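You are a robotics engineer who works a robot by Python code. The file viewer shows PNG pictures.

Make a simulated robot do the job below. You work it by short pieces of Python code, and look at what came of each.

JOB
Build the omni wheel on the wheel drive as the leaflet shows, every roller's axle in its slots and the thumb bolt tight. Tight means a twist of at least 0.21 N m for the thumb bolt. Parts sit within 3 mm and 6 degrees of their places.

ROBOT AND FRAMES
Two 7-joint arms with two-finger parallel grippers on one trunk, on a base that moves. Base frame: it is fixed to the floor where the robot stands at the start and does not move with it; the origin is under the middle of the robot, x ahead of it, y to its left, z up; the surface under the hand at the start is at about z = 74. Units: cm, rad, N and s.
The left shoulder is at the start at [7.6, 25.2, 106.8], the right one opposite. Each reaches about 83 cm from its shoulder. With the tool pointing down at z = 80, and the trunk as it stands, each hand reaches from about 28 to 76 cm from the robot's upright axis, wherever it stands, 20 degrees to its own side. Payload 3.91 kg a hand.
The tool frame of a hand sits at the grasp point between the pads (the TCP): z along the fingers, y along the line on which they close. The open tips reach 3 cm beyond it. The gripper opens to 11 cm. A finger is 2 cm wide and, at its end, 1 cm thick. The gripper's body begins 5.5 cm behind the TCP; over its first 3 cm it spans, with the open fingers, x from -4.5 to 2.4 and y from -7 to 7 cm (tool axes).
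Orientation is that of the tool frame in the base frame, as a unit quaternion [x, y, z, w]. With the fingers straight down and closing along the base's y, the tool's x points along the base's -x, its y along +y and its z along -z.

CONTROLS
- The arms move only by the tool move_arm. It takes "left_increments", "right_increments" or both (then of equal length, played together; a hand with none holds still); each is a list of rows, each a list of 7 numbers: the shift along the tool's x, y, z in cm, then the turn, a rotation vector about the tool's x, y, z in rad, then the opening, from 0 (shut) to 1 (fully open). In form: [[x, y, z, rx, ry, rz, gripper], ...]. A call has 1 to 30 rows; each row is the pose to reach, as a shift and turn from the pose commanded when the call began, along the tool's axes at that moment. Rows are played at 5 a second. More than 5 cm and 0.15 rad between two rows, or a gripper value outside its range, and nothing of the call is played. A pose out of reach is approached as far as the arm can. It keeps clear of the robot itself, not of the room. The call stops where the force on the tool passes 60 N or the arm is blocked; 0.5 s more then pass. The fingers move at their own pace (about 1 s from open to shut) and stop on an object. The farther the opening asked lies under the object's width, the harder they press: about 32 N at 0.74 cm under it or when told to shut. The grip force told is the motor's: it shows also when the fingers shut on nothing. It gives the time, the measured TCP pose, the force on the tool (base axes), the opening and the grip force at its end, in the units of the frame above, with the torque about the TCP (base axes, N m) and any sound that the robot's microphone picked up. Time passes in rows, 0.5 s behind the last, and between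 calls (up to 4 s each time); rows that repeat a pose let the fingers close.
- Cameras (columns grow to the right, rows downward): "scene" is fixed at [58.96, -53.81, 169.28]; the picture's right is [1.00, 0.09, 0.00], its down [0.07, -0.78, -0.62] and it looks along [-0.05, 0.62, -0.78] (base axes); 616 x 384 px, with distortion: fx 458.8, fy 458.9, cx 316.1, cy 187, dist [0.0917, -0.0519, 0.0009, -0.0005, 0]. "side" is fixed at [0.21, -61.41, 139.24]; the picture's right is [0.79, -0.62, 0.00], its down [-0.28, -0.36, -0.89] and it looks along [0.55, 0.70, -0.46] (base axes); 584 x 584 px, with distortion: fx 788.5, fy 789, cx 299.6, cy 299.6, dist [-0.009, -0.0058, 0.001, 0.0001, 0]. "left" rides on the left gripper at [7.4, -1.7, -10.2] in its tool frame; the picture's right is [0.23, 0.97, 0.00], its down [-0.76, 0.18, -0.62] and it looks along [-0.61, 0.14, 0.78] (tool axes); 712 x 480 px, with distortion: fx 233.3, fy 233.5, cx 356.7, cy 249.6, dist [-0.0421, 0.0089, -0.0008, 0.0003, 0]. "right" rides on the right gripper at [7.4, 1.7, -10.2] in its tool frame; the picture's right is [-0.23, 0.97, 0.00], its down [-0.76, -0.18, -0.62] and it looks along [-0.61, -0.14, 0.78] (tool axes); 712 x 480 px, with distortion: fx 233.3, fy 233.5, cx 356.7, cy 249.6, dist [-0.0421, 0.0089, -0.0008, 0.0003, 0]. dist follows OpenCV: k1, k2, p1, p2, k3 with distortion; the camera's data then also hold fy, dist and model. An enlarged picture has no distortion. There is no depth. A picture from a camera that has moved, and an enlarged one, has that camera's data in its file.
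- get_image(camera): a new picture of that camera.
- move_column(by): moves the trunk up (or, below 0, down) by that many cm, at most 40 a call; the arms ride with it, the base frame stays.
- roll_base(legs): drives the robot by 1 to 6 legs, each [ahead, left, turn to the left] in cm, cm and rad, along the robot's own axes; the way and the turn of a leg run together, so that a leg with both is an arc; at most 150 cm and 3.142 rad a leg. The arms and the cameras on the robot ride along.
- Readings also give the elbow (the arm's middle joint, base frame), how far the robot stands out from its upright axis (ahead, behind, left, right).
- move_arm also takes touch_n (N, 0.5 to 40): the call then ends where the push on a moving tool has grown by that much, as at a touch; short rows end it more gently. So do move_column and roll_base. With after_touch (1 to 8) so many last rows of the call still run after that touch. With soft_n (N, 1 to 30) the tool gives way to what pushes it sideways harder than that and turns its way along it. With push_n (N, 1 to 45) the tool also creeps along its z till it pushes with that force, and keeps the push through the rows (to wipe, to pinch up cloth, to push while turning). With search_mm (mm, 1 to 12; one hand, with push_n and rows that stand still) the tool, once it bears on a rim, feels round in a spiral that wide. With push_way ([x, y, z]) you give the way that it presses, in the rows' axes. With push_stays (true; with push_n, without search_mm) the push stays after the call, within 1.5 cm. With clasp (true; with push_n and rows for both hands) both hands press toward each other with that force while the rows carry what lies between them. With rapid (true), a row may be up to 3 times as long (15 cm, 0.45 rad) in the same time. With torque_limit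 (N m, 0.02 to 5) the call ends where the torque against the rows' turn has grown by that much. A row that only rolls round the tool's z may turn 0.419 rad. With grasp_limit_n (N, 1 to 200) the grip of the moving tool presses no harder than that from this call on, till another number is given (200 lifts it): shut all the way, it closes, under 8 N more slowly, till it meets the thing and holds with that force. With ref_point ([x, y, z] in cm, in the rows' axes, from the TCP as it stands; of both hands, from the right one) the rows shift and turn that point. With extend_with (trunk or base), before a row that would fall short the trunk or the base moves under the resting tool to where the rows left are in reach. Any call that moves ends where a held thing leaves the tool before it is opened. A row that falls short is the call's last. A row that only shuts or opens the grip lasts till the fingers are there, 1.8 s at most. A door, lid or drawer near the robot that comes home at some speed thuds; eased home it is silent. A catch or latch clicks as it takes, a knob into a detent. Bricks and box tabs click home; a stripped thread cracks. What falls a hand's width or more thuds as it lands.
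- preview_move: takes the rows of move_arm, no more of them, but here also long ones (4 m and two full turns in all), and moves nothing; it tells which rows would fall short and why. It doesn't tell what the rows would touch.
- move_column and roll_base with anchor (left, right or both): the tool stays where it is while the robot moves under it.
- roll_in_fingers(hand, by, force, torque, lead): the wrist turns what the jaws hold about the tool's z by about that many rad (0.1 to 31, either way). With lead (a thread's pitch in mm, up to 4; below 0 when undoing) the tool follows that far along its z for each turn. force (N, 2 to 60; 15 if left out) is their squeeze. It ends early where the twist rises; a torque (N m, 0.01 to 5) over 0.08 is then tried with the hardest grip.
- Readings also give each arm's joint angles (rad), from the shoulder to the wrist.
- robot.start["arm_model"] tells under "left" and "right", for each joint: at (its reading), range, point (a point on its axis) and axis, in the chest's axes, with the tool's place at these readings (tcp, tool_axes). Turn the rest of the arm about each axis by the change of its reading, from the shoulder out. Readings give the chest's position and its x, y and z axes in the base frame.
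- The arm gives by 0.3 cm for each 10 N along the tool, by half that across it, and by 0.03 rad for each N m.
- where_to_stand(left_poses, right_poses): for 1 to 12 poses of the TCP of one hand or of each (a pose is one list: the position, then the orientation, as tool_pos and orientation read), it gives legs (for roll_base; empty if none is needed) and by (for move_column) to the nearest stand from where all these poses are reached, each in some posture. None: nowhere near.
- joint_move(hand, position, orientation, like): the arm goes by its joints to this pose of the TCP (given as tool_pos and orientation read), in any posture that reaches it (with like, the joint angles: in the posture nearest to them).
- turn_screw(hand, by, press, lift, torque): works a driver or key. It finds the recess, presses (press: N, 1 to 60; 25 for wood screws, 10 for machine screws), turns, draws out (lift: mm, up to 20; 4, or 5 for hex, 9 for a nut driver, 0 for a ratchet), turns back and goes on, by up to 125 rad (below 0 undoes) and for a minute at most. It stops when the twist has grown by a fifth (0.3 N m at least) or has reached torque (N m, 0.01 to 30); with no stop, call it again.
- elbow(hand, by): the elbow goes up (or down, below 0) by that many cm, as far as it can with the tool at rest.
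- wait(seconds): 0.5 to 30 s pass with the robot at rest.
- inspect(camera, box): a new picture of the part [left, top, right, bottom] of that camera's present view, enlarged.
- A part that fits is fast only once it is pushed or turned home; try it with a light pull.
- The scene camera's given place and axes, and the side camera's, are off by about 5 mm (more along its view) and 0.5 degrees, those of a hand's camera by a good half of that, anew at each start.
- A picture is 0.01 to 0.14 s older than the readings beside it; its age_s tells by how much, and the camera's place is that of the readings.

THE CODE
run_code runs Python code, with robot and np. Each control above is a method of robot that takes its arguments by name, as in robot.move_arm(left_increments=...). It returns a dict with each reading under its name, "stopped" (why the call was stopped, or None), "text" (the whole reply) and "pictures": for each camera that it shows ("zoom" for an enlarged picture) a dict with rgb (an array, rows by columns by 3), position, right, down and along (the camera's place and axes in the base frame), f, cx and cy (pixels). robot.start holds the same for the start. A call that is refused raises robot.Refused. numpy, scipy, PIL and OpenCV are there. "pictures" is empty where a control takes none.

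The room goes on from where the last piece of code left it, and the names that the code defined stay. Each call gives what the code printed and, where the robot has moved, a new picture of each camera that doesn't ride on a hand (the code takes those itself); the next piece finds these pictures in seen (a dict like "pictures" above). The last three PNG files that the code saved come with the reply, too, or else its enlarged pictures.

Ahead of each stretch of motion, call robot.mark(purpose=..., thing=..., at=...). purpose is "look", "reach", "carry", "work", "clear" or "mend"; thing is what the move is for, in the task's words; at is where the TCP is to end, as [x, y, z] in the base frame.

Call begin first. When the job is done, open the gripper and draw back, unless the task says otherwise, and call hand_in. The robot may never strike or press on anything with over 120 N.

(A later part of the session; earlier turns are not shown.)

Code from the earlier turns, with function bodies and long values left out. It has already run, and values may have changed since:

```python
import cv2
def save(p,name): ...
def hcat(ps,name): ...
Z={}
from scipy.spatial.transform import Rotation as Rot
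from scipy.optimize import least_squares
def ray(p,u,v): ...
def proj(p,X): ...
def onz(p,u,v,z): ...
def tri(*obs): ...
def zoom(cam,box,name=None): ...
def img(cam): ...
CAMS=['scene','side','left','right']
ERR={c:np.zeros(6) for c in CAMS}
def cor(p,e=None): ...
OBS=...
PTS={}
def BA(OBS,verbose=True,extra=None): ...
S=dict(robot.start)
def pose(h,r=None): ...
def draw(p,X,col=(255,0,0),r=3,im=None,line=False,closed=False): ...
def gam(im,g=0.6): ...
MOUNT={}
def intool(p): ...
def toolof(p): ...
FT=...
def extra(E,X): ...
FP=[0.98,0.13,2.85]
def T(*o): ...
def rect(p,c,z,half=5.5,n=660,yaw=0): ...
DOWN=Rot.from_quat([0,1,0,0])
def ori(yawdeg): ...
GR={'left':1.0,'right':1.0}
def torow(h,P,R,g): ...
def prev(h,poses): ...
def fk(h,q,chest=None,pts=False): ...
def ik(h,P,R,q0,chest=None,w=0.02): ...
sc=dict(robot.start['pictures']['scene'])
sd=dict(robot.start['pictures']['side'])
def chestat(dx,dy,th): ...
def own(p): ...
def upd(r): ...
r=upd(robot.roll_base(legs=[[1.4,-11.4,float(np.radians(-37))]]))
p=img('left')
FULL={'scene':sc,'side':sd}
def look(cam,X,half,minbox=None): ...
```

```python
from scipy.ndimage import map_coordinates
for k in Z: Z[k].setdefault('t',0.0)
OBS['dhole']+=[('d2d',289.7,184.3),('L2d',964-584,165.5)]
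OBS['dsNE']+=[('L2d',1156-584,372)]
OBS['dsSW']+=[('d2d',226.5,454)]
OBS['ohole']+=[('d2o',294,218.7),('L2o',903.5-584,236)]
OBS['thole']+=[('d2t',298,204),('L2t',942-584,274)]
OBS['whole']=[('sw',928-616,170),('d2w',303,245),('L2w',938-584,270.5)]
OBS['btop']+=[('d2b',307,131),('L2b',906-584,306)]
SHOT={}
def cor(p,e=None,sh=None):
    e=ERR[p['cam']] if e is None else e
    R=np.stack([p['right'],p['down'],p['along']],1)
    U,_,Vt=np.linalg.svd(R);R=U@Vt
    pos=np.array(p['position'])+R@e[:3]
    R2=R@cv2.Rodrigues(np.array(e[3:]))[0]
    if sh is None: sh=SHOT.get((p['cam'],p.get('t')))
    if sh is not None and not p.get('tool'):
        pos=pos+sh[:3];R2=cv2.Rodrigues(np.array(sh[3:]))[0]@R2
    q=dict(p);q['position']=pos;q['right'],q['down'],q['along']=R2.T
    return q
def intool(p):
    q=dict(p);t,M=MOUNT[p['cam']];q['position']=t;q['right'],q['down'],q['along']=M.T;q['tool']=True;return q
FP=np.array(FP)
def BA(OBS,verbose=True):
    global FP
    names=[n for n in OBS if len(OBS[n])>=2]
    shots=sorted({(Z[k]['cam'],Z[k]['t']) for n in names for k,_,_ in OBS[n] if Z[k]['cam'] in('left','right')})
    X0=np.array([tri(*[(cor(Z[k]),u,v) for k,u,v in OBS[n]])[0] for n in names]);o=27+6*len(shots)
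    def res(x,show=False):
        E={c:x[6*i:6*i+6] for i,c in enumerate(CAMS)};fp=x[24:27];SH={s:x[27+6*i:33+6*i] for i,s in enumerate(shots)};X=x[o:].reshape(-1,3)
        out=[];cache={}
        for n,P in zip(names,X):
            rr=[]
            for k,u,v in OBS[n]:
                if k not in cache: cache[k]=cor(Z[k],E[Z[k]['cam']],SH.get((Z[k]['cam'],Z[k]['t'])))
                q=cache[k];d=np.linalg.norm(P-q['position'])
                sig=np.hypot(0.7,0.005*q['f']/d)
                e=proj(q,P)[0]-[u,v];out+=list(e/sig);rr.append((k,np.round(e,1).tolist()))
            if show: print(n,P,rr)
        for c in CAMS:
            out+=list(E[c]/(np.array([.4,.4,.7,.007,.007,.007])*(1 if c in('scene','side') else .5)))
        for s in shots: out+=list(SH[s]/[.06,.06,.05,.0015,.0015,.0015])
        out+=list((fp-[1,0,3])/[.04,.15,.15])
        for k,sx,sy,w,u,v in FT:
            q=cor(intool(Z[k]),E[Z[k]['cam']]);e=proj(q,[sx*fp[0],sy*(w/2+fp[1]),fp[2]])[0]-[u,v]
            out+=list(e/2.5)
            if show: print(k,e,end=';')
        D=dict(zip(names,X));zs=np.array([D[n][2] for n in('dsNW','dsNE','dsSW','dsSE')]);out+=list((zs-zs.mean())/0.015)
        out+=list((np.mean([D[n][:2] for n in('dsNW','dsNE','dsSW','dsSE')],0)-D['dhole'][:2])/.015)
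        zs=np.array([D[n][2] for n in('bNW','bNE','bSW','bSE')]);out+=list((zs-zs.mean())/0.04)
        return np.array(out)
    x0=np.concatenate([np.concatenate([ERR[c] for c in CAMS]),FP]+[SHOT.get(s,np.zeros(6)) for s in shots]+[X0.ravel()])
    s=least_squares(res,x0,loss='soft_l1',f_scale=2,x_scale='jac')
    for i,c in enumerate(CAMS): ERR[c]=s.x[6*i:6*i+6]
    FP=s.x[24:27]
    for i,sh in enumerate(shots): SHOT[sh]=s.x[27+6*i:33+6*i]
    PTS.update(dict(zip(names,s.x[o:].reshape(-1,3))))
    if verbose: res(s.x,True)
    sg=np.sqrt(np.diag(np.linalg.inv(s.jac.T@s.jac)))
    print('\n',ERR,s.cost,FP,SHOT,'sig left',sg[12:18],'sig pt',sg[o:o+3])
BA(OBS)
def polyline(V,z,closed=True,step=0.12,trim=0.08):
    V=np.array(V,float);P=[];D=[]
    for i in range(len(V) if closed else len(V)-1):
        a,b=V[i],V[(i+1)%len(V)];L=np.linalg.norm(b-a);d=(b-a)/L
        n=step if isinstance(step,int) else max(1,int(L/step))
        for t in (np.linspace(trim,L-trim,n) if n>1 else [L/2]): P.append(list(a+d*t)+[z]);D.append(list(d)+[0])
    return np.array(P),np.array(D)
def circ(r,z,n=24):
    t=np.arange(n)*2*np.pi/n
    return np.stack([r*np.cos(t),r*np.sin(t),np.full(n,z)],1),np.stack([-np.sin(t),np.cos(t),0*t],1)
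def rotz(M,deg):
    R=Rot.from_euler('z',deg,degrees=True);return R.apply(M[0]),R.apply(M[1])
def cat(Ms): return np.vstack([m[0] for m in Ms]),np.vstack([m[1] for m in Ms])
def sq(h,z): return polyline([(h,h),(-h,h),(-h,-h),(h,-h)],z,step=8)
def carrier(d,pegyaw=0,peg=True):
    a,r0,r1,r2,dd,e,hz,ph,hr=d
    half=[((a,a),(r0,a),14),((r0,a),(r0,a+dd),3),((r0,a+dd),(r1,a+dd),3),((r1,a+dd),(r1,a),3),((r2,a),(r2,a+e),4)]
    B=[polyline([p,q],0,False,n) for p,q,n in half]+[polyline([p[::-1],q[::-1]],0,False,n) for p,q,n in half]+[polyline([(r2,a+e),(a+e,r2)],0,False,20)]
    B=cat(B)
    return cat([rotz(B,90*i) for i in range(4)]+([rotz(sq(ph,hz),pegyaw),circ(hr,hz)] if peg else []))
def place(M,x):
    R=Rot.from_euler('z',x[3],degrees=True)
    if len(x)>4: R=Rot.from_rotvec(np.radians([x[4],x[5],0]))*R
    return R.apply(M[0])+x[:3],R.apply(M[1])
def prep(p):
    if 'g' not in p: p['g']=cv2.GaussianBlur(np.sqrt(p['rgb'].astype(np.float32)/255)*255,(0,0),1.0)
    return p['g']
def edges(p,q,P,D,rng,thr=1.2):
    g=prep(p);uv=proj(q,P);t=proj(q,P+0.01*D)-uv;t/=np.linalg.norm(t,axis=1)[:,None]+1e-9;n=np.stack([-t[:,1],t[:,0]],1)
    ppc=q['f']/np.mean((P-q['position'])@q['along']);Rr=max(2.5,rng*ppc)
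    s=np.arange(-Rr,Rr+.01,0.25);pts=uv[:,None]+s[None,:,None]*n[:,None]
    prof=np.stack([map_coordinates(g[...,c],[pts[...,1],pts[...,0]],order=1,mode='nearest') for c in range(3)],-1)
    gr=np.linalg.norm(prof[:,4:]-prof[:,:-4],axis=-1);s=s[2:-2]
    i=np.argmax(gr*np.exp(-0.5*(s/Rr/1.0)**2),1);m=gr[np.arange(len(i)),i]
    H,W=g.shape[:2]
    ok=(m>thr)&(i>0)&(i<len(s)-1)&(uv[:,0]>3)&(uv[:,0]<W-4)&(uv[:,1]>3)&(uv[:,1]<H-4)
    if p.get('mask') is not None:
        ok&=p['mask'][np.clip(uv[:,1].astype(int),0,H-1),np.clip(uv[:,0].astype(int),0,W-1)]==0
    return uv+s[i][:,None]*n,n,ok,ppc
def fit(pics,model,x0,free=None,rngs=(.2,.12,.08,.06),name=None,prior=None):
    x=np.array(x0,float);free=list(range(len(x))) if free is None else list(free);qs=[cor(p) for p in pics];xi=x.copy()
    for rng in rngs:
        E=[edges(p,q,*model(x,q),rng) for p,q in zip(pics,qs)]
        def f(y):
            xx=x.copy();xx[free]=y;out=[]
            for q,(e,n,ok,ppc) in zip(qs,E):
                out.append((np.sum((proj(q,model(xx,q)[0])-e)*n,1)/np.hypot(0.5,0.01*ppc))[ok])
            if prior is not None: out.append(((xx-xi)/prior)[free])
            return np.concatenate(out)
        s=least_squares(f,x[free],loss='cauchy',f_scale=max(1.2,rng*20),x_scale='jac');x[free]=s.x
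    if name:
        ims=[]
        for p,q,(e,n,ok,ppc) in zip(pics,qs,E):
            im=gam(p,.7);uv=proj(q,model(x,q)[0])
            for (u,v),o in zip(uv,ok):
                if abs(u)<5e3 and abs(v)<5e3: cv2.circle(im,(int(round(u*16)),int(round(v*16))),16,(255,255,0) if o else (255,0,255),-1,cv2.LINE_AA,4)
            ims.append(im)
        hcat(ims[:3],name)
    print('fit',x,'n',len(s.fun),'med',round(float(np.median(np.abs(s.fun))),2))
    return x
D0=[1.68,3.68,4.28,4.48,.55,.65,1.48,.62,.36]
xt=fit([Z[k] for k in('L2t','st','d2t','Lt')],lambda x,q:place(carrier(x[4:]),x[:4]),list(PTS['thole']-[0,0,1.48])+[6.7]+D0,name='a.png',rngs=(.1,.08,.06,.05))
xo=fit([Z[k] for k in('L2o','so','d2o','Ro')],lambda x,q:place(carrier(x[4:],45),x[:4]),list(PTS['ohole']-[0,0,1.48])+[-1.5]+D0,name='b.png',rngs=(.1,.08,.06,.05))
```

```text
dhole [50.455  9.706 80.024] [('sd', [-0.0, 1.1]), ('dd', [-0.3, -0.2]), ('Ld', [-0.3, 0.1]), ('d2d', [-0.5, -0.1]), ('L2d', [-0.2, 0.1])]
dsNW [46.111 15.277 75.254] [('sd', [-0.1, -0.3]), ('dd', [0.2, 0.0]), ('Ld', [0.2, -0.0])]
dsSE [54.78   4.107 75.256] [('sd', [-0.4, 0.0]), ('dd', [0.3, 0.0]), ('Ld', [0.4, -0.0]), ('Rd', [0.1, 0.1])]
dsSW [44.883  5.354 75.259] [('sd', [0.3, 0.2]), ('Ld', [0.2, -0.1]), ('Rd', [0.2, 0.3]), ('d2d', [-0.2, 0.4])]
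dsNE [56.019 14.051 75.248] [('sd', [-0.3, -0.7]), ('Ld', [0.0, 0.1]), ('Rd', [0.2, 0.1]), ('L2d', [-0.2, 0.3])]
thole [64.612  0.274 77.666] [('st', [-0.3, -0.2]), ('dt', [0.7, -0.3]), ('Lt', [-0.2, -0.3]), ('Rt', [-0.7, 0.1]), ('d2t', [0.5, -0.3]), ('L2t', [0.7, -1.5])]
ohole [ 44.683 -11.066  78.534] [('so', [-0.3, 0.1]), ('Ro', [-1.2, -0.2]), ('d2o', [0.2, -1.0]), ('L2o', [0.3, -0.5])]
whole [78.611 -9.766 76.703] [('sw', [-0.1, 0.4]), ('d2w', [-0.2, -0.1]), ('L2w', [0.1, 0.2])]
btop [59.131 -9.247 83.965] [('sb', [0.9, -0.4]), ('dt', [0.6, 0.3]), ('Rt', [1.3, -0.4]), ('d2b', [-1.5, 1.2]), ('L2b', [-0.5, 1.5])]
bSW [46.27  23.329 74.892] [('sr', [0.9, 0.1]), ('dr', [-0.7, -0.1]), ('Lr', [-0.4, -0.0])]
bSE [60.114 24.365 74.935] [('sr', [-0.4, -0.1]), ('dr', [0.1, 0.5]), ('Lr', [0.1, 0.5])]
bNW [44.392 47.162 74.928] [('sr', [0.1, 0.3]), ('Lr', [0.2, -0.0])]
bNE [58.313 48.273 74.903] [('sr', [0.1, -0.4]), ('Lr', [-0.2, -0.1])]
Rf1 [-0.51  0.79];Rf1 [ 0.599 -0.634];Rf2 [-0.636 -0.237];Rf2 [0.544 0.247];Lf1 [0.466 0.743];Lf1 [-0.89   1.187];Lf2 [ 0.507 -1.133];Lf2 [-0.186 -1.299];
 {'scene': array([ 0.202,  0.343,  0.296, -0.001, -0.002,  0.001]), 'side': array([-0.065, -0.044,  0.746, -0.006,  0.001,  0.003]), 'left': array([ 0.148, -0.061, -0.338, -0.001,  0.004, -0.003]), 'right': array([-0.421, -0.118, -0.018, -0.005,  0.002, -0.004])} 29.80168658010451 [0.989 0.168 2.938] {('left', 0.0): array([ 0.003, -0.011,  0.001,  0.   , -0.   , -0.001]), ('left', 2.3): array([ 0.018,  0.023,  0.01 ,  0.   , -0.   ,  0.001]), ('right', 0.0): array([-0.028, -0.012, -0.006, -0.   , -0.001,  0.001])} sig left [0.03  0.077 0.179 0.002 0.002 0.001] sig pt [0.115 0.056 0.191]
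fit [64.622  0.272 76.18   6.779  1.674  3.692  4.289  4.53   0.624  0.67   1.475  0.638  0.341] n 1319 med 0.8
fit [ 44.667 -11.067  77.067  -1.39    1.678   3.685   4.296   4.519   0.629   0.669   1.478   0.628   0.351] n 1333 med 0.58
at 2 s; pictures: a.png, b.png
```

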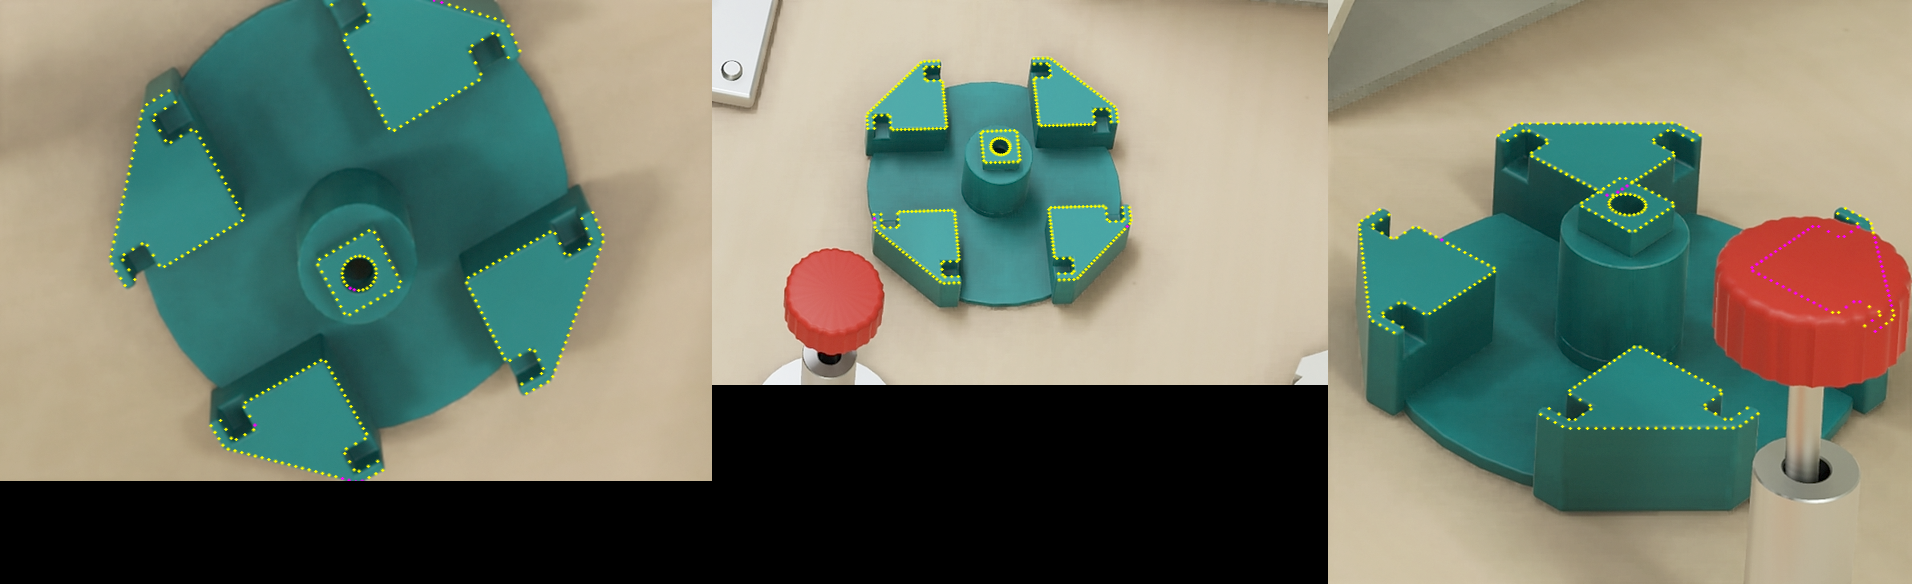

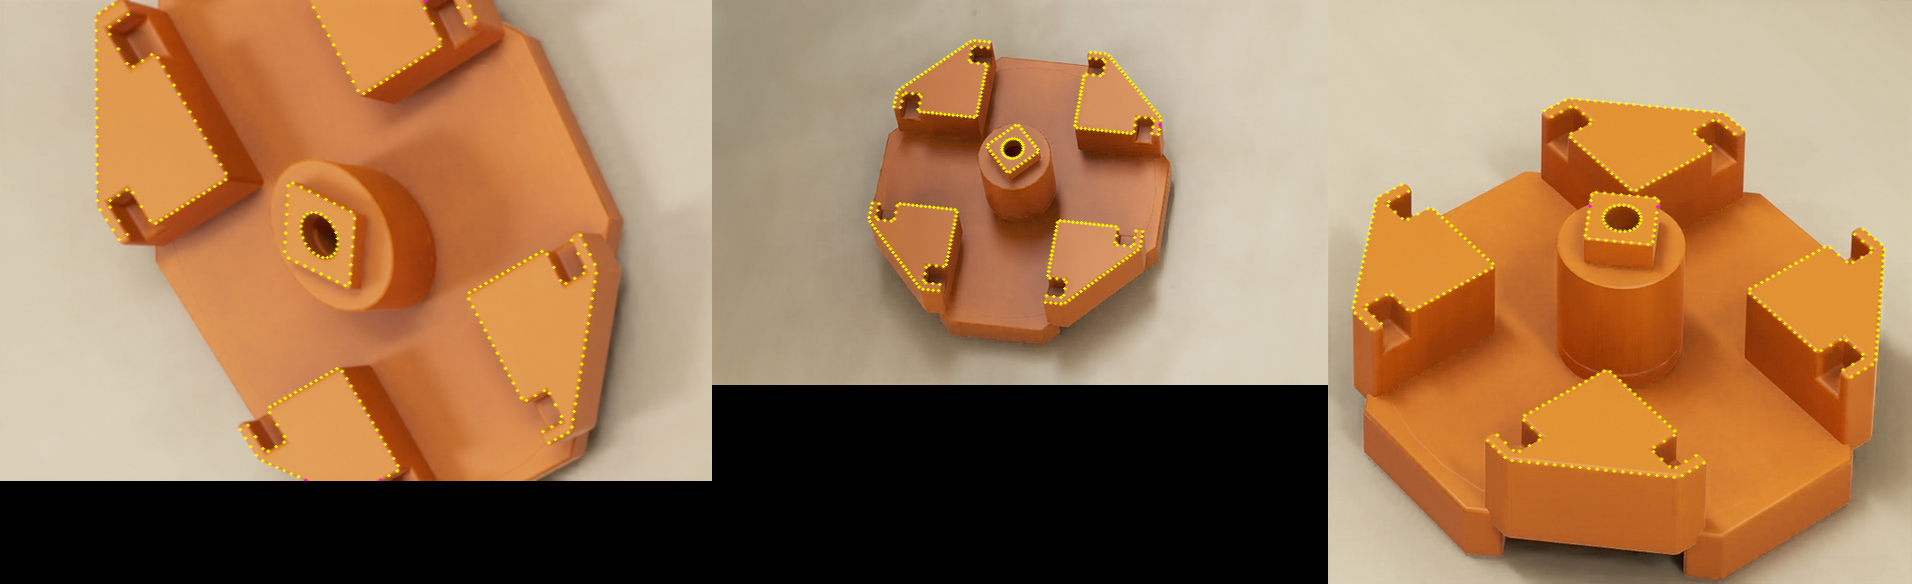

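```python
DC=[1.677,3.688,4.293,4.523,.627,.67,1.477,.632,.347]
MT=carrier(DC);MO=carrier(DC,45)
MD=cat([sq(.63,0),circ(.36,0)])
xd=fit([Z[k] for k in('L2d','sd','d2d','Ld','dd')],lambda x,q:place(cat([sq(x[4],0),circ(x[5],0),circ(x[6],x[7],40)]),x[:4]),list(PTS['dhole'])+[-7.1,.63,.36,1.38,-.5],name='b.png',rngs=(.1,.08,.06,.05))
d=PTS['dsNE']-PTS['dsSW'];print(np.degrees(np.arctan2(d[1],d[0]))-45);d=PTS['dsNW']-PTS['dsSE'];print(np.degrees(np.arctan2(d[1],d[0]))-135)
def cur():
    P1,R1=pose('left');P2,R2=toolof(img('left'))
    P3,R3,_=fk('left',S['left_joint angles'])
    return (P1+P2+P3)/3,Rot.concatenate([R1,R2]).mean()
def yawof(R):
    return (R*DOWN.inv()).as_euler('ZYX',degrees=True)
def rel(P0,R0,P,R,g): return [float(a) for a in list(R0.inv().apply(np.array(P)-P0))+list((R0.inv()*R).as_rotvec())+[g]]
def plan(way,yaw=None,g=None,vmax=4.0,acc=1.3,rot=(0,1),grip=(0,1),rnd=3.0,start=None):
    """flowing path through way points (corners rounded), turning and opening on the way"""
    P0,R0=cur() if start is None else start
    W=[P0]+[np.array(w,float) for w in way];pts=[W[0]]
    for i in range(1,len(W)-1):
        a=W[i-1]-W[i];b=W[i+1]-W[i];la,lb=np.linalg.norm(a),np.linalg.norm(b)
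        ra=min(rnd,la*.5);rb=min(rnd,lb*.5);A=W[i]+a/la*ra;B=W[i]+b/lb*rb
        pts+=[(1-t)**2*A+2*t*(1-t)*W[i]+t*t*B for t in np.linspace(0,1,12)]
    pts=np.array(pts+[W[-1]]);s=np.r_[0,np.cumsum(np.linalg.norm(np.diff(pts,axis=0),axis=1))];L=s[-1]
    R1=R0 if yaw is None else (yaw if isinstance(yaw,Rot) else ori(yaw));rv=(R0.inv()*R1).as_rotvec();g0=GR['left'];g=g0 if g is None else g
    def ease(t,k=.3):
        t=np.clip(t,0,1);v=1/(1-k)
        return np.where(t<k,v*t*t/2/k,np.where(t>1-k,1-v*(1-t)**2/2/k,v*(t-k/2)))
    for n in range(2,31):
        t=np.arange(n+1)/n;u=ease(t)*L;a=ease((t-rot[0])/(rot[1]-rot[0]),.2)
        du=np.diff(np.r_[0,u,L])
        if du.max()<=vmax and np.abs(np.diff(du)).max()<=acc and np.diff(a).max()*np.linalg.norm(rv)<=.145: break
    gg=g0+(g-g0)*np.clip((t-grip[0])/(grip[1]-grip[0]),0,1)
    Ps=np.stack([np.interp(u,s,pts[:,j]) for j in range(3)],1)
    return [rel(P0,R0,Ps[i],R0*Rot.from_rotvec(rv*a[i]),gg[i]) for i in range(1,n+1)]
def mv(rows,**kw):
    r=upd(robot.move_arm(left_increments=[[float(a) for a in row] for row in rows],**kw));GR['left']=rows[-1][6]
    P,R=cur()
    print('t',r['time_s'],'n',len(rows),'pos',P,'ypr',yawof(R),'F',r['left_contact_force'],'T',r['left_torque'],'w',r['left_gripper_width'],'gf',r['left_grasp_force'],'stop',r['stopped'],{k:v for k,v in r.items() if k not in robot.start})
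    return r
robot.mark(purpose='reach',thing='teal roller carrier',at=[64.62,0.27,78.1])
r=mv(plan([[64.62,.27,89],[64.62,.27,82.3]],6.8,0.42,rot=(0,.75),grip=(0,.7),rnd=5))
print(r['text'],r['pictures'].keys())
Z['L3t']=look('left',xt[:3],6.5);Z['L3']=img('left');Z['L3']['t']=S['time_s']
hcat([Z['L3'],Z['L3t']],'a.png')
```

```text
fit [50.448  9.703 80.018 -6.283  0.636  0.353  1.374 -0.568] n 463 med 0.79
-7.010329034399035
-7.184476107636712
t 4.6 n 10 pos [64.615  0.262 82.366] ypr [ 6.634 -0.309  0.159] F [-0.1, 0.0, 0.0] T [-0.04, 0.03, -0.01] w 4.58 gf 0.0 stop None {"left joints allow a turn about the tool's z of": [4.014, -2.443]}
time_s: 4.6
left_tool_pos: [64.63, 0.27, 82.35]
left_orientation: [-0.058, 0.998, 0.001, 0.003]
left_contact_force: [-0.1, 0.0, 0.0]
left_torque: [-0.04, 0.03, -0.01]
left_gripper_width: 4.58
left_grasp_force: 0.0
left_joint angles: [-0.234, 1.984, 0.38, 1.73, 1.808, -1.093, 1.093]
left_elbow: [46.55, 21.23, 114.82]
right_tool_pos: [9.26, -67.05, 103.67]
right_orientation: [0.314, 0.949, -0.001, 0.0]
right_contact_force: [0.4, 0.2, -0.6]
right_torque: [0.02, -0.01, 0.02]
right_gripper_width: 11.01
right_grasp_force: 0.0
right_joint angles: [0.173, 2.054, 0.611, 1.965, 2.049, -1.557, 0.627]
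right_elbow: [-21.55, -63.96, 121.78]
left joints allow a turn about the tool's z of: [4.014, -2.443]
trunk travel left (down, up): [-33.1, 18.4]
robot x, y, heading: [-1.98, -10.6, -0.64]
stands out: [52.4, 31.0, 62.5, 61.8]
chest position: [2.5, -14.7, 107.74]
chest axes: [[0.6808, -0.5069, -0.5287], [0.5972, 0.8021, 0.0], [0.4241, -0.3158, 0.8488]] dict_keys([])
at 5 s; pictures: scene, side, b.png, a.png
```

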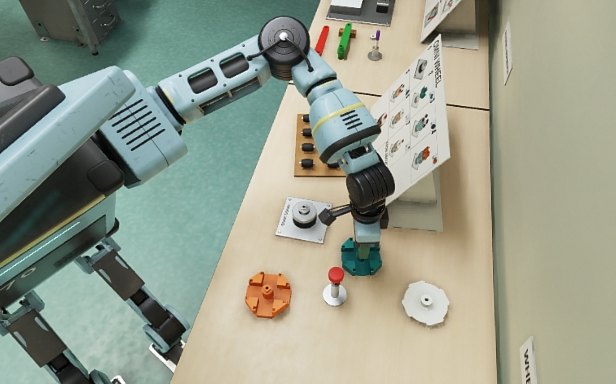

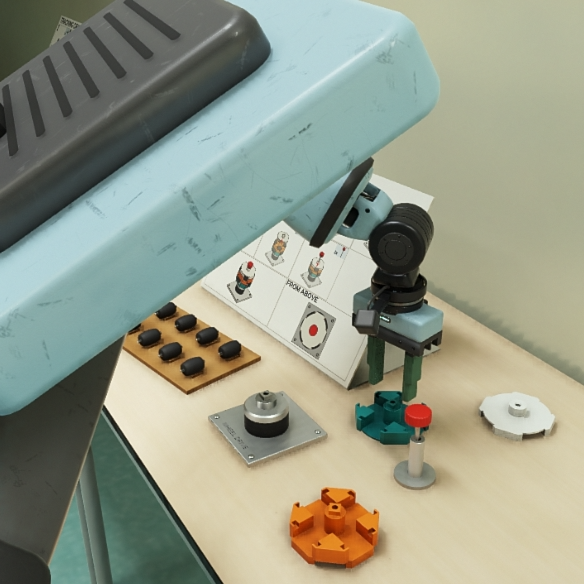

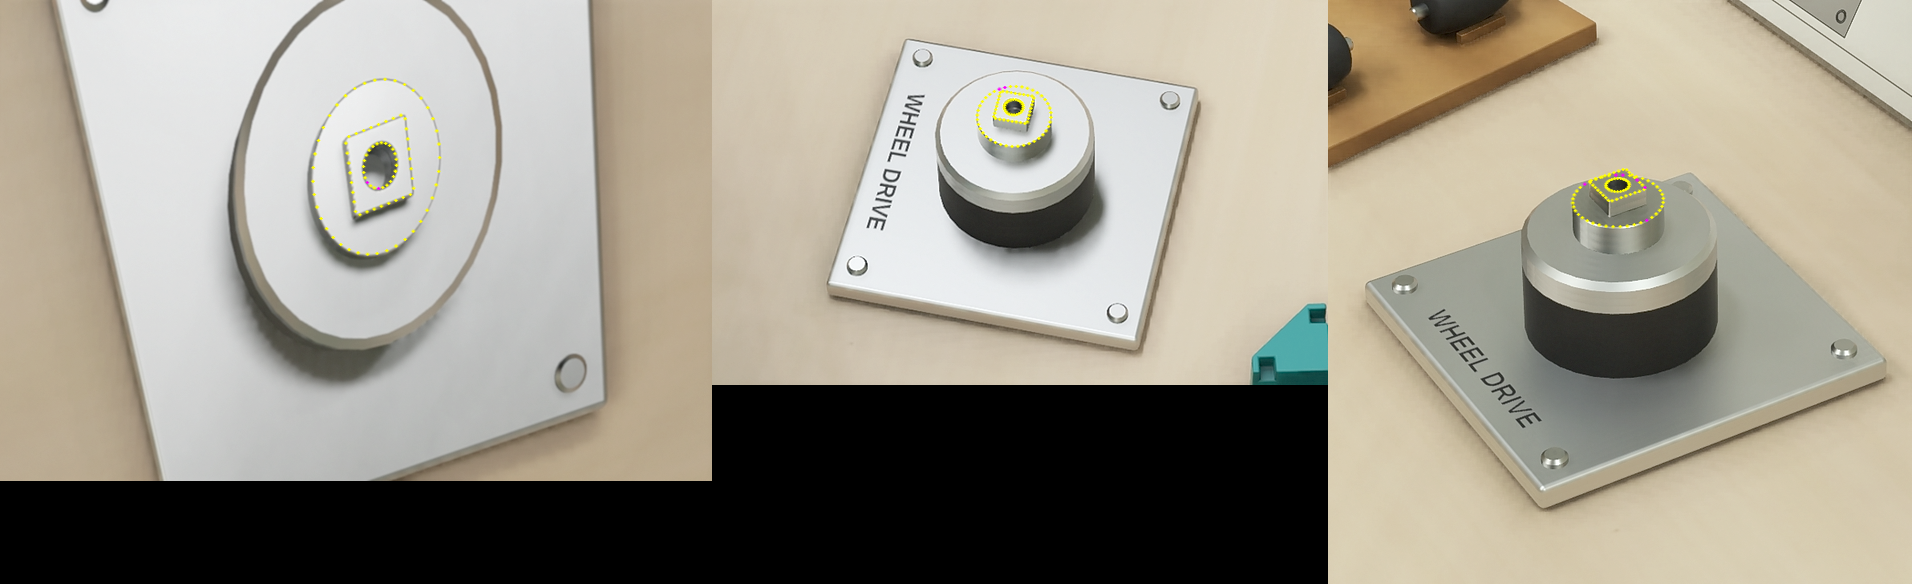

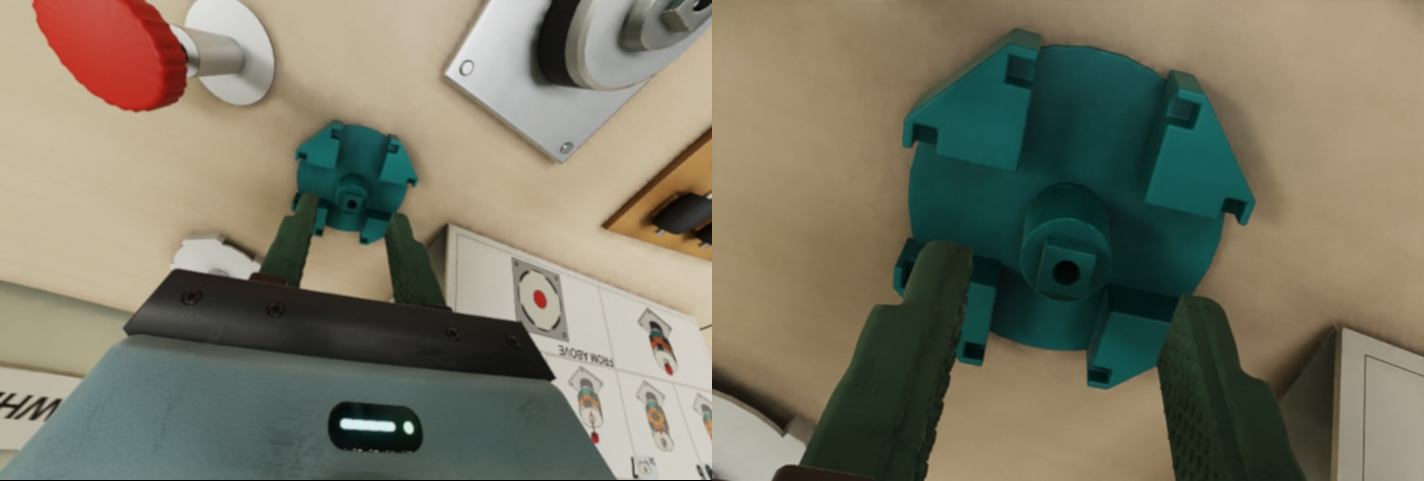

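```python
def fingermask(p,w=None,grow=.08):
    w=S['left_gripper_width'] if w is None else w
    m=np.zeros(p['rgb'].shape[:2],np.uint8)
    if p['cam']=='left': q=cor(intool(p));P,R=np.zeros(3),Rot.identity()
    else: q=cor(p);P,R=cur()
    boxes=[]
    for sy in(-1,1):
        boxes+=[((-1-grow,1+grow),(sy*(w/2-grow),sy*(w/2+1.15+grow)),(-.2,3+grow)),((-1.1-grow,1.1+grow),(sy*(w/2-grow),sy*(w/2+1.7+grow)),(-5.5,0.2))]
    if p['cam']!='left': boxes+=[((-4.5,2.4),(-7,7),(-12,-5.5))]
    for bx,by,bz in boxes:
        X=P+R.apply([[x,y,z] for x in bx for y in by for z in bz])
        cv2.fillConvexPoly(m,cv2.convexHull(proj(q,X).astype(np.int32)),1)
    p['mask']=m;return p
fingermask(Z['L3t'])
x=fit([Z['L3t']],lambda x,q:place(MT,x),list(xt[:4])+[0,0],name='a.png',rngs=(.25,.15,.08,.05))
x=fit([Z['L3t']],lambda x,q:place(MT,x),list(x[:4]),rngs=(.08,.05))
Z['L3d']=zoom('left',[440,0,712,180]);Z['L3f']=zoom('left',[285,175,420,265]);Z['d3f']=look('side',[64.6,.27,80],4.5)
for k in('L3d','L3f'):Z[k]['t']=S['time_s']
P,R=cur();w=S['left_gripper_width']
tips=np.array([[sx*FP[0],sy*(w/2+FP[1]),FP[2]] for sx in(-1,1) for sy in (-1,1)],float)
hcat([draw(intool(Z['L3f']),tips,im=gam(Z['L3f'],.5)),draw(Z['d3f'],P+R.apply(tips),im=gam(Z['d3f'],.6))],'b.png')
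print(proj(cor(intool(Z['L3f'])),tips),proj(cor(Z['d3f']),P+R.apply(tips)))
print(proj(cor(Z['L3d']),[PTS[n] for n in('dsSE','dsNE','dhole')]))
save(draw(Z['L3d'],[PTS[n] for n in('dsSE','dsNE','dhole')]),'c.png')
```

```text
fit [64.732  0.26  76.268  6.682 -0.281  0.252] n 282 med 0.41
fit [64.738  0.261 76.255  6.699] n 280 med 0.4
[[156.548 251.248]
 [524.162 324.39 ]
 [177.112 111.478]
 [572.886 197.028]] [[456.993 360.064]
 [209.118 234.094]
 [376.256 413.399]
 [127.847 284.418]]
[[ 73.501 181.63 ]
 [333.75  386.187]
 [687.589  -4.076]]
at 5 s; pictures: a.png, b.png, c.png
```

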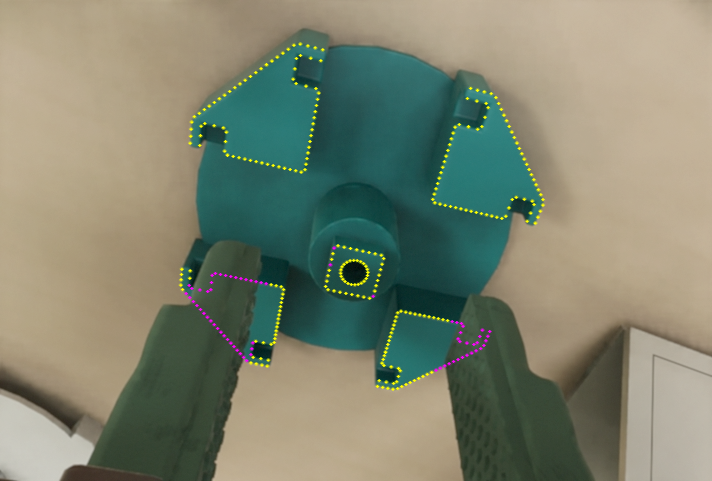

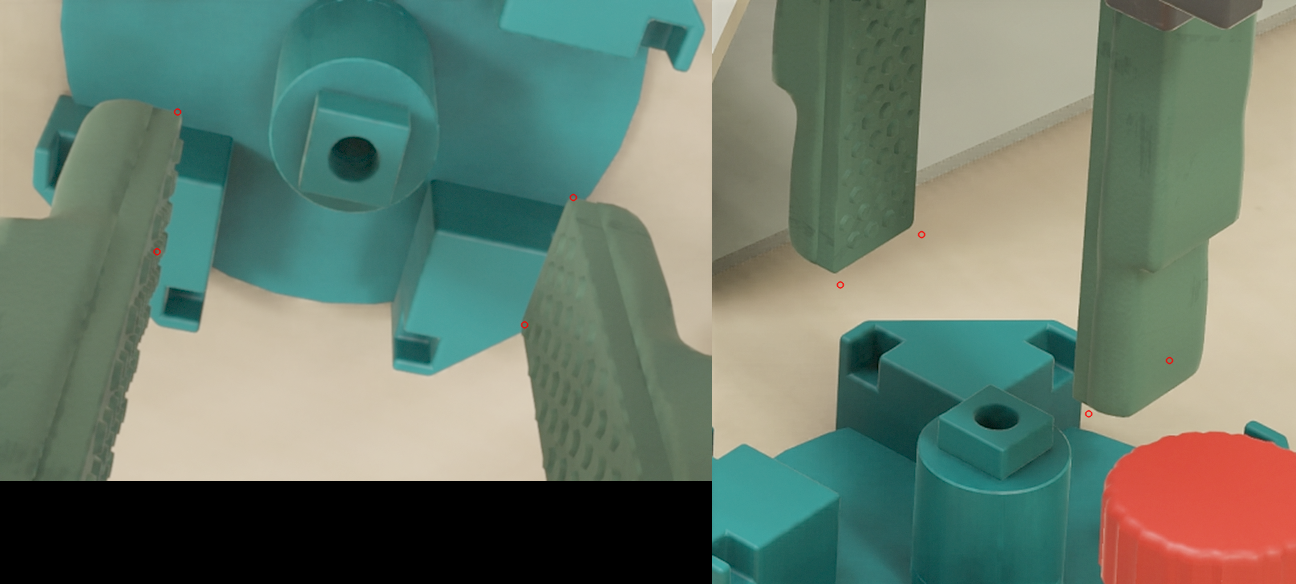

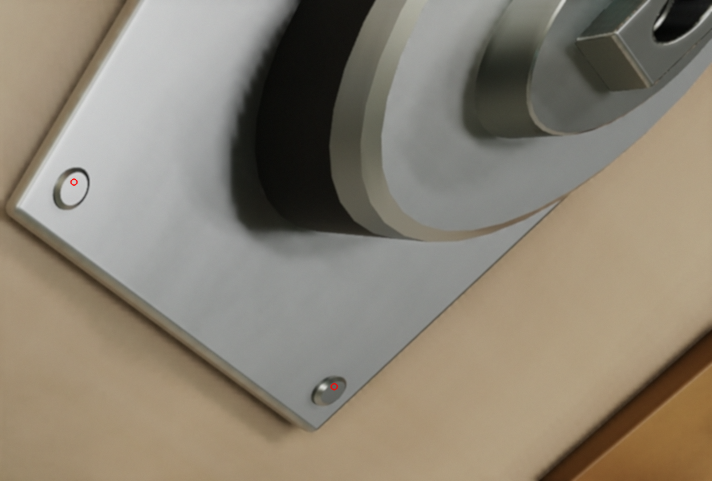

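```python
KEY=np.array([[3,3,0],[-3,3,0],[-3,-3,0],[3,-3,0]],float)
def addfit(tag,k,M,x0):
    x=fit([Z[k]],lambda x,q:place(M,x),list(x0[:4])+[0,0],rngs=(.15,.08,.05),prior=np.array([1,1,1,2,.3,.3]))
    for i,(u,v) in enumerate(proj(cor(Z[k]),place((KEY,KEY),x)[0])): OBS.setdefault(tag+str(i),[]).append((k,u,v))
for k in('st','d2t','L2t','Lt'): addfit('tk',k,MT,xt)
addfit('tk','L3t',MT,x)
for k in('so','d2o','L2o','Ro'): addfit('ok',k,MO,xo)
OBS['dsSE'].append(('L3d',73.5,188.5));OBS['dsNE'].append(('L3d',333,391));OBS['thole'].append(('L3f',353.5,159))
OBS.pop('btop')
FT+=[('L3f',1,-1,w,183,112),('L3f',1,1,w,571,199),('L3f',-1,1,w,522,326)]
FW=[('d3f','L3',1,1,w,834-712,274),('d3f','L3',-1,1,w,914-712,226),('d3f','L3',1,-1,w,1071-712,397)]
def BA(OBS,verbose=False):
    global FP
    names=[n for n in OBS if len(OBS[n])>=2]
    shots=sorted({(Z[k]['cam'],Z[k]['t']) for n in names for k,_,_ in OBS[n] if Z[k]['cam'] in('left','right')})
    X0=np.array([tri(*[(cor(Z[k]),u,v) for k,u,v in OBS[n]])[0] for n in names]);o=27+6*len(shots)
    by={}
    for i,n in enumerate(names):
        for k,u,v in OBS[n]: by.setdefault(k,[]).append((i,u,v))
    by={k:np.array(v) for k,v in by.items()};TL={k2:toolof(Z[k2]) for _,k2,*_ in FW}
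    def res(x,show=False):
        E={c:x[6*i:6*i+6] for i,c in enumerate(CAMS)};fp=x[24:27];SH={s:x[27+6*i:33+6*i] for i,s in enumerate(shots)};X=x[o:].reshape(-1,3)
        out=[]
        for k,a in by.items():
            q=cor(Z[k],E[Z[k]['cam']],SH.get((Z[k]['cam'],Z[k]['t'])));P=X[a[:,0].astype(int)]
            sig=np.hypot(0.6,0.005*q['f']/np.linalg.norm(P-q['position'],axis=1));e=proj(q,P)-a[:,1:];out+=list((e/sig[:,None]).ravel())
            if show: print(k,np.round(np.abs(e).max(),1),end='; ')
        for c in CAMS: out+=list(E[c]/(np.array([.4,.4,.7,.007,.007,.007])*(1 if c in('scene','side') else .5)))
        for s in shots: out+=list(SH[s]/[.06,.06,.04,.0015,.0015,.0015])
        out+=list((fp-[1,0,3])/[.04,.15,.15])
        for k,sx,sy,w,u,v in FT:
            q=cor(intool(Z[k]),E[Z[k]['cam']]);e=proj(q,[sx*fp[0],sy*(w/2+fp[1]),fp[2]])[0]-[u,v];out+=list(e/2.5)
            if show: print(k,np.round(e,1),end=';')
        for k,k2,sx,sy,w,u,v in FW:
            sh=SH[('left',Z[k2]['t'])];P,R=TL[k2];c=np.array(Z[k2]['position'])
            Q=c+sh[:3]+cv2.Rodrigues(np.array(sh[3:]))[0]@(P-c+R.apply([sx*fp[0],sy*(w/2+fp[1]),fp[2]]))
            e=proj(cor(Z[k],E[Z[k]['cam']]),Q)[0]-[u,v];out+=list(e/1.5)
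            if show: print(k,np.round(e,1),end=';')
        D=dict(zip(names,X))
        for ns,sg in((('dsNW','dsNE','dsSW','dsSE'),.015),(('bNW','bNE','bSW','bSE'),.04)):
            zs=np.array([D[n][2] for n in ns]);out+=list((zs-zs.mean())/sg)
        out+=list((np.mean([D[n][:2] for n in('dsNW','dsNE','dsSW','dsSE')],0)-D['dhole'][:2])/.015)
        return np.array(out)
    x0=np.concatenate([np.concatenate([ERR[c] for c in CAMS]),FP]+[SHOT.get(s,np.zeros(6)) for s in shots]+[X0.ravel()])
    s=least_squares(res,x0,loss='soft_l1',f_scale=2,x_scale='jac')
    for i,c in enumerate(CAMS): ERR[c]=s.x[6*i:6*i+6]
    FP=s.x[24:27]
    for i,sh in enumerate(shots): SHOT[sh]=s.x[27+6*i:33+6*i]
    PTS.update(dict(zip(names,s.x[o:].reshape(-1,3))))
    if verbose: res(s.x,True)
    sg=np.sqrt(np.diag(np.linalg.inv(s.jac.T@s.jac)))
    print('\n',ERR,s.cost,FP,SHOT,'sig left',sg[12:18],'sig pt',sg[o:o+3],{n:PTS[n] for n in('dhole','thole','ohole','whole')})
BA(OBS,True)
xt=fit([Z[k] for k in('L3t','L2t','st','d2t')],lambda x,q:place(MT,x),list(PTS['thole']-[0,0,1.477])+[6.8])
print(cur()[0],toolof(Z['L3'])[0])
print('teal floor',T(('st',850-616,152),('d2t',164,343)),'teal bottom',T(('st',844-616,306),('d2t',406,510)))
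```

```text
fit [64.614  0.28  76.214  6.709 -0.178 -0.218] n 358 med 0.44
fit [64.628  0.293 76.164  6.795 -0.08   0.01 ] n 298 med 0.44
fit [64.615  0.252 76.26   6.735  0.137  0.2  ] n 334 med 0.35
fit [64.647  0.221 76.116  6.823  0.045  0.052] n 354 med 0.4
fit [64.733  0.26  76.266  6.68  -0.263  0.23 ] n 288 med 0.4
fit [ 44.67  -11.074  77.119  -1.453  -0.137  -0.248] n 358 med 0.75
fit [ 44.654 -11.079  77.071  -1.405  -0.135   0.008] n 354 med 0.45
fit [ 44.648 -11.117  76.951  -1.407  -0.29    0.318] n 289 med 0.4
fit [ 44.67  -11.089  77.107  -1.388  -0.159   0.075] n 355 med 0.39
sd 0.7; dd 0.4; Ld 0.8; d2d 0.5; L2d 0.3; Rd 0.4; L3d 0.8; st 0.6; dt 0.6; Lt 0.4; Rt 0.4; d2t 0.4; L2t 0.5; L3f 0.8; so 0.4; Ro 0.7; d2o 0.4; L2o 0.8; sw 0.4; d2w 0.8; L2w 0.6; sr 0.9; dr 0.7; Lr 0.4; L3t 0.4; Rf1 [-0.6  1.2];Rf1 [ 0.7 -0.1];Rf2 [-0.6 -0.9];Rf2 [ 0.6 -0.2];Lf1 [0.6 1.6];Lf1 [-0.6  1.9];Lf2 [1.4 0.4];Lf2 [ 0.3 -0. ];L3f [-0.5  1.3];L3f [-2.6 -2.2];L3f [-2.1 -1.8];d3f [-0.5  0.8];d3f [-0.5 -0.5];d3f [-0.   1.1];
 {'scene': array([ 0.389,  0.514,  0.346, -0.001, -0.002,  0.001]), 'side': array([ 0.02 , -0.054,  0.82 , -0.006,  0.002,  0.003]), 'left': array([ 0.16 , -0.096, -0.117, -0.004,  0.002, -0.004]), 'right': array([-0.423, -0.097,  0.199, -0.005,  0.002, -0.004])} 37.15666351712694 [0.971 0.06  2.846] {('left', 0.0): array([ 0.008, -0.015,  0.007,  0.   , -0.   , -0.001]), ('left', 2.3): array([ 0.025,  0.146,  0.024,  0.001, -0.001,  0.   ]), ('right', 0.0): array([ 0.   , -0.029, -0.008,  0.   , -0.001,  0.   ]), ('left', 4.6): array([-0.048, -0.052, -0.019, -0.001,  0.   ,  0.   ])} sig left [0.023 0.08  0.102 0.002 0.001 0.001] sig pt [0.048 0.046 0.131] {'dhole': array([50.666,  9.704, 79.904]), 'thole': array([64.833,  0.257, 77.557]), 'ohole': array([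 44.894, -11.061,  78.389]), 'whole': array([78.844, -9.791, 76.592])}
fit [64.834  0.249 76.081  6.765] n 1255 med 0.46
[64.615  0.262 82.366] [64.675  0.368 82.462]
teal floor (array([63.069,  1.796, 74.267]), [0.027, 0.027]) teal bottom (array([63.117, -4.497, 74.197]), [0.04, 0.04])
at 5 s; pictures: none, as the robot has not moved
```

```python
def shut(rows,g=0.0): return rows+[rows[-1][:6]+[g]]
P,R=cur()
r=mv(shut(plan([P+[.21,-.05,-4.5]],6.77,acc=.9)))
def views(X,half=6.5,hl=5.5):
    return [fingermask(look('left',X,hl)),fingermask(look('scene',X,half)),fingermask(look('side',X,half))]
V=views(xt[:3])
x=fit(V[1:],lambda x,q:place(MT,x),list(xt)+[0,0])
x=fit(V[:1],lambda x,q:place(MT,x),list(xt)+[0,0],name='a.png')
def upright(p):
    """hand picture in a frame riding with the tool: TCP at origin, z up, yaw 0"""
    q=intool(p)
    for a in('position','right','down','along'): q[a]=DOWN.apply(q[a])
    return q
xh=fit([upright(V[0])],lambda x,q:place(MT,x),[0,0,-1.8,0,0,0])
hcat(V[1:],'b.png')
```

```text
t 6.4 n 6 pos [64.818  0.111 77.734] ypr [ 6.923  0.139 -0.   ] F [0.2, -0.2, -0.1] T [0.01, 0.0, 0.0] w 2.32 gf 32.1 stop None {"left joints allow a turn about the tool's z of": [4.014, -2.443]}
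fit [64.861  0.167 76.062  6.736 -0.097 -0.065] n 328 med 0.43
fit [64.86   0.136 76.104  6.496 -0.331 -0.08 ] n 222 med 0.52
fit [-0.013 -0.011 -1.73  -0.357 -0.335 -0.092] n 221 med 0.52
at 6 s; pictures: scene, side, a.png, b.png
```

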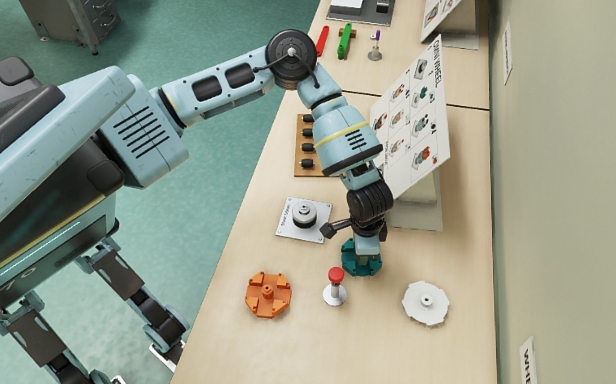

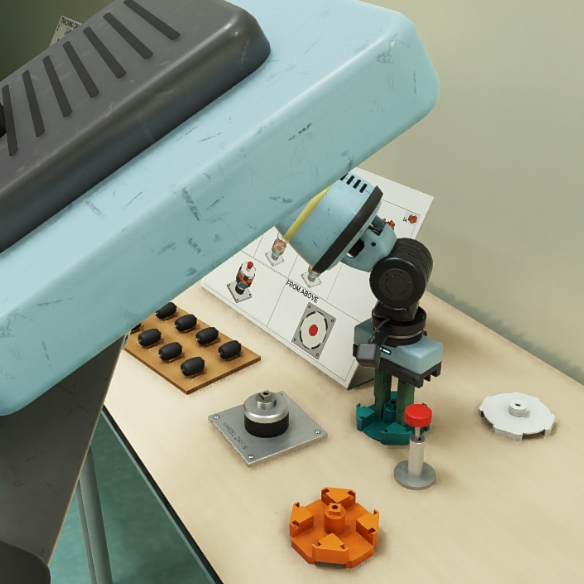

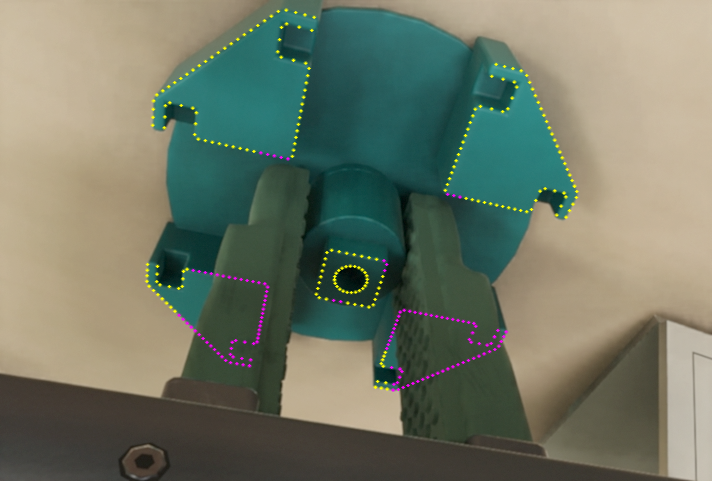

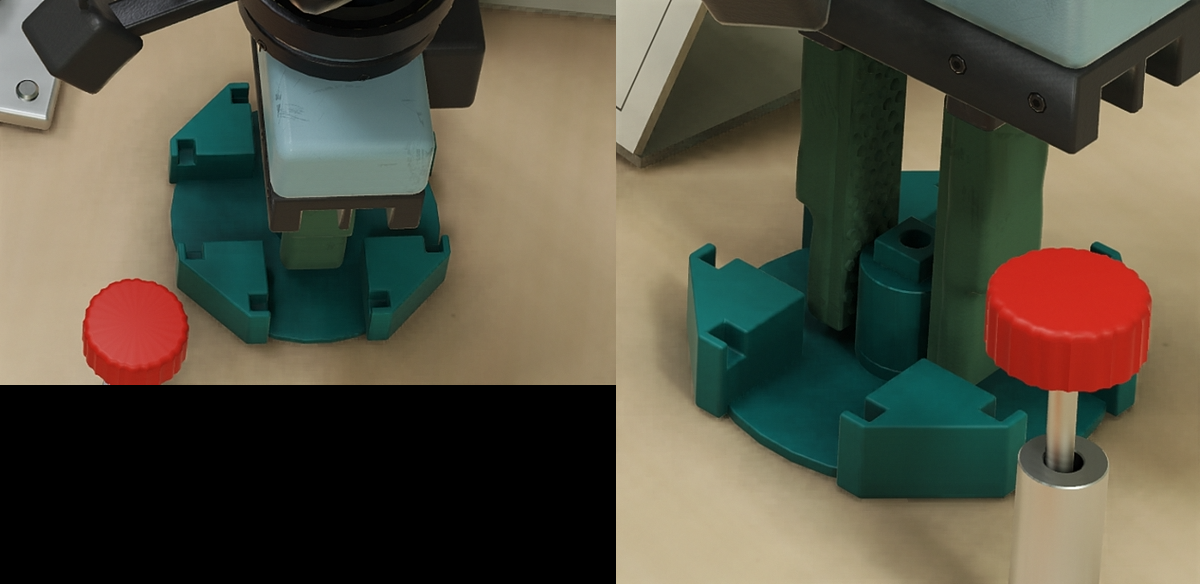

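```python
C=PTS['dhole'].copy()
robot.mark(purpose='carry',thing='teal roller carrier',at=[C[0],C[1],83.1])
P,R=cur()
r=mv(plan([[P[0],P[1],87],[C[0],C[1],87],[C[0],C[1],84.3]],-6.8,rot=(.15,.9),vmax=3.5,acc=1.1))
P,R=cur();x0=list(P-[0,0,1.7])+[-7,0,0]
V=views(x0[:3])
x=fit(V[1:],lambda x,q:place(MT,x),x0,name='a.png')
xh=fit([upright(V[0])],lambda x,q:place(MT,x),[0,0,-1.75,0,0,0],name='b.png');print(C)
```

```text
t 8.2 n 12 pos [59.147  3.898 87.119] ypr [-0.142  0.062  0.043] F [-0.2, -0.4, 1.3] T [0.03, 0.01, 0.0] w 0.0 gf 24.2 stop stopped in row 7 (left hand): the held thing left the tool; the commanded pose is now the measured one {"left joints allow a turn about the tool's z of": [4.014, -1.92], 'stopped in row 7 (left hand)': 'the held thing left the tool; the commanded pose is now the measured one'}
fit [59.133  3.769 85.416 -7.611 -0.134  0.388] n 97 med 1.13
fit [-0.085 -0.045 -1.6   -2.134 -0.475  6.299] n 57 med 1.01
[50.666  9.704 79.904]
at 8 s; pictures: scene, side, a.png, b.png
```

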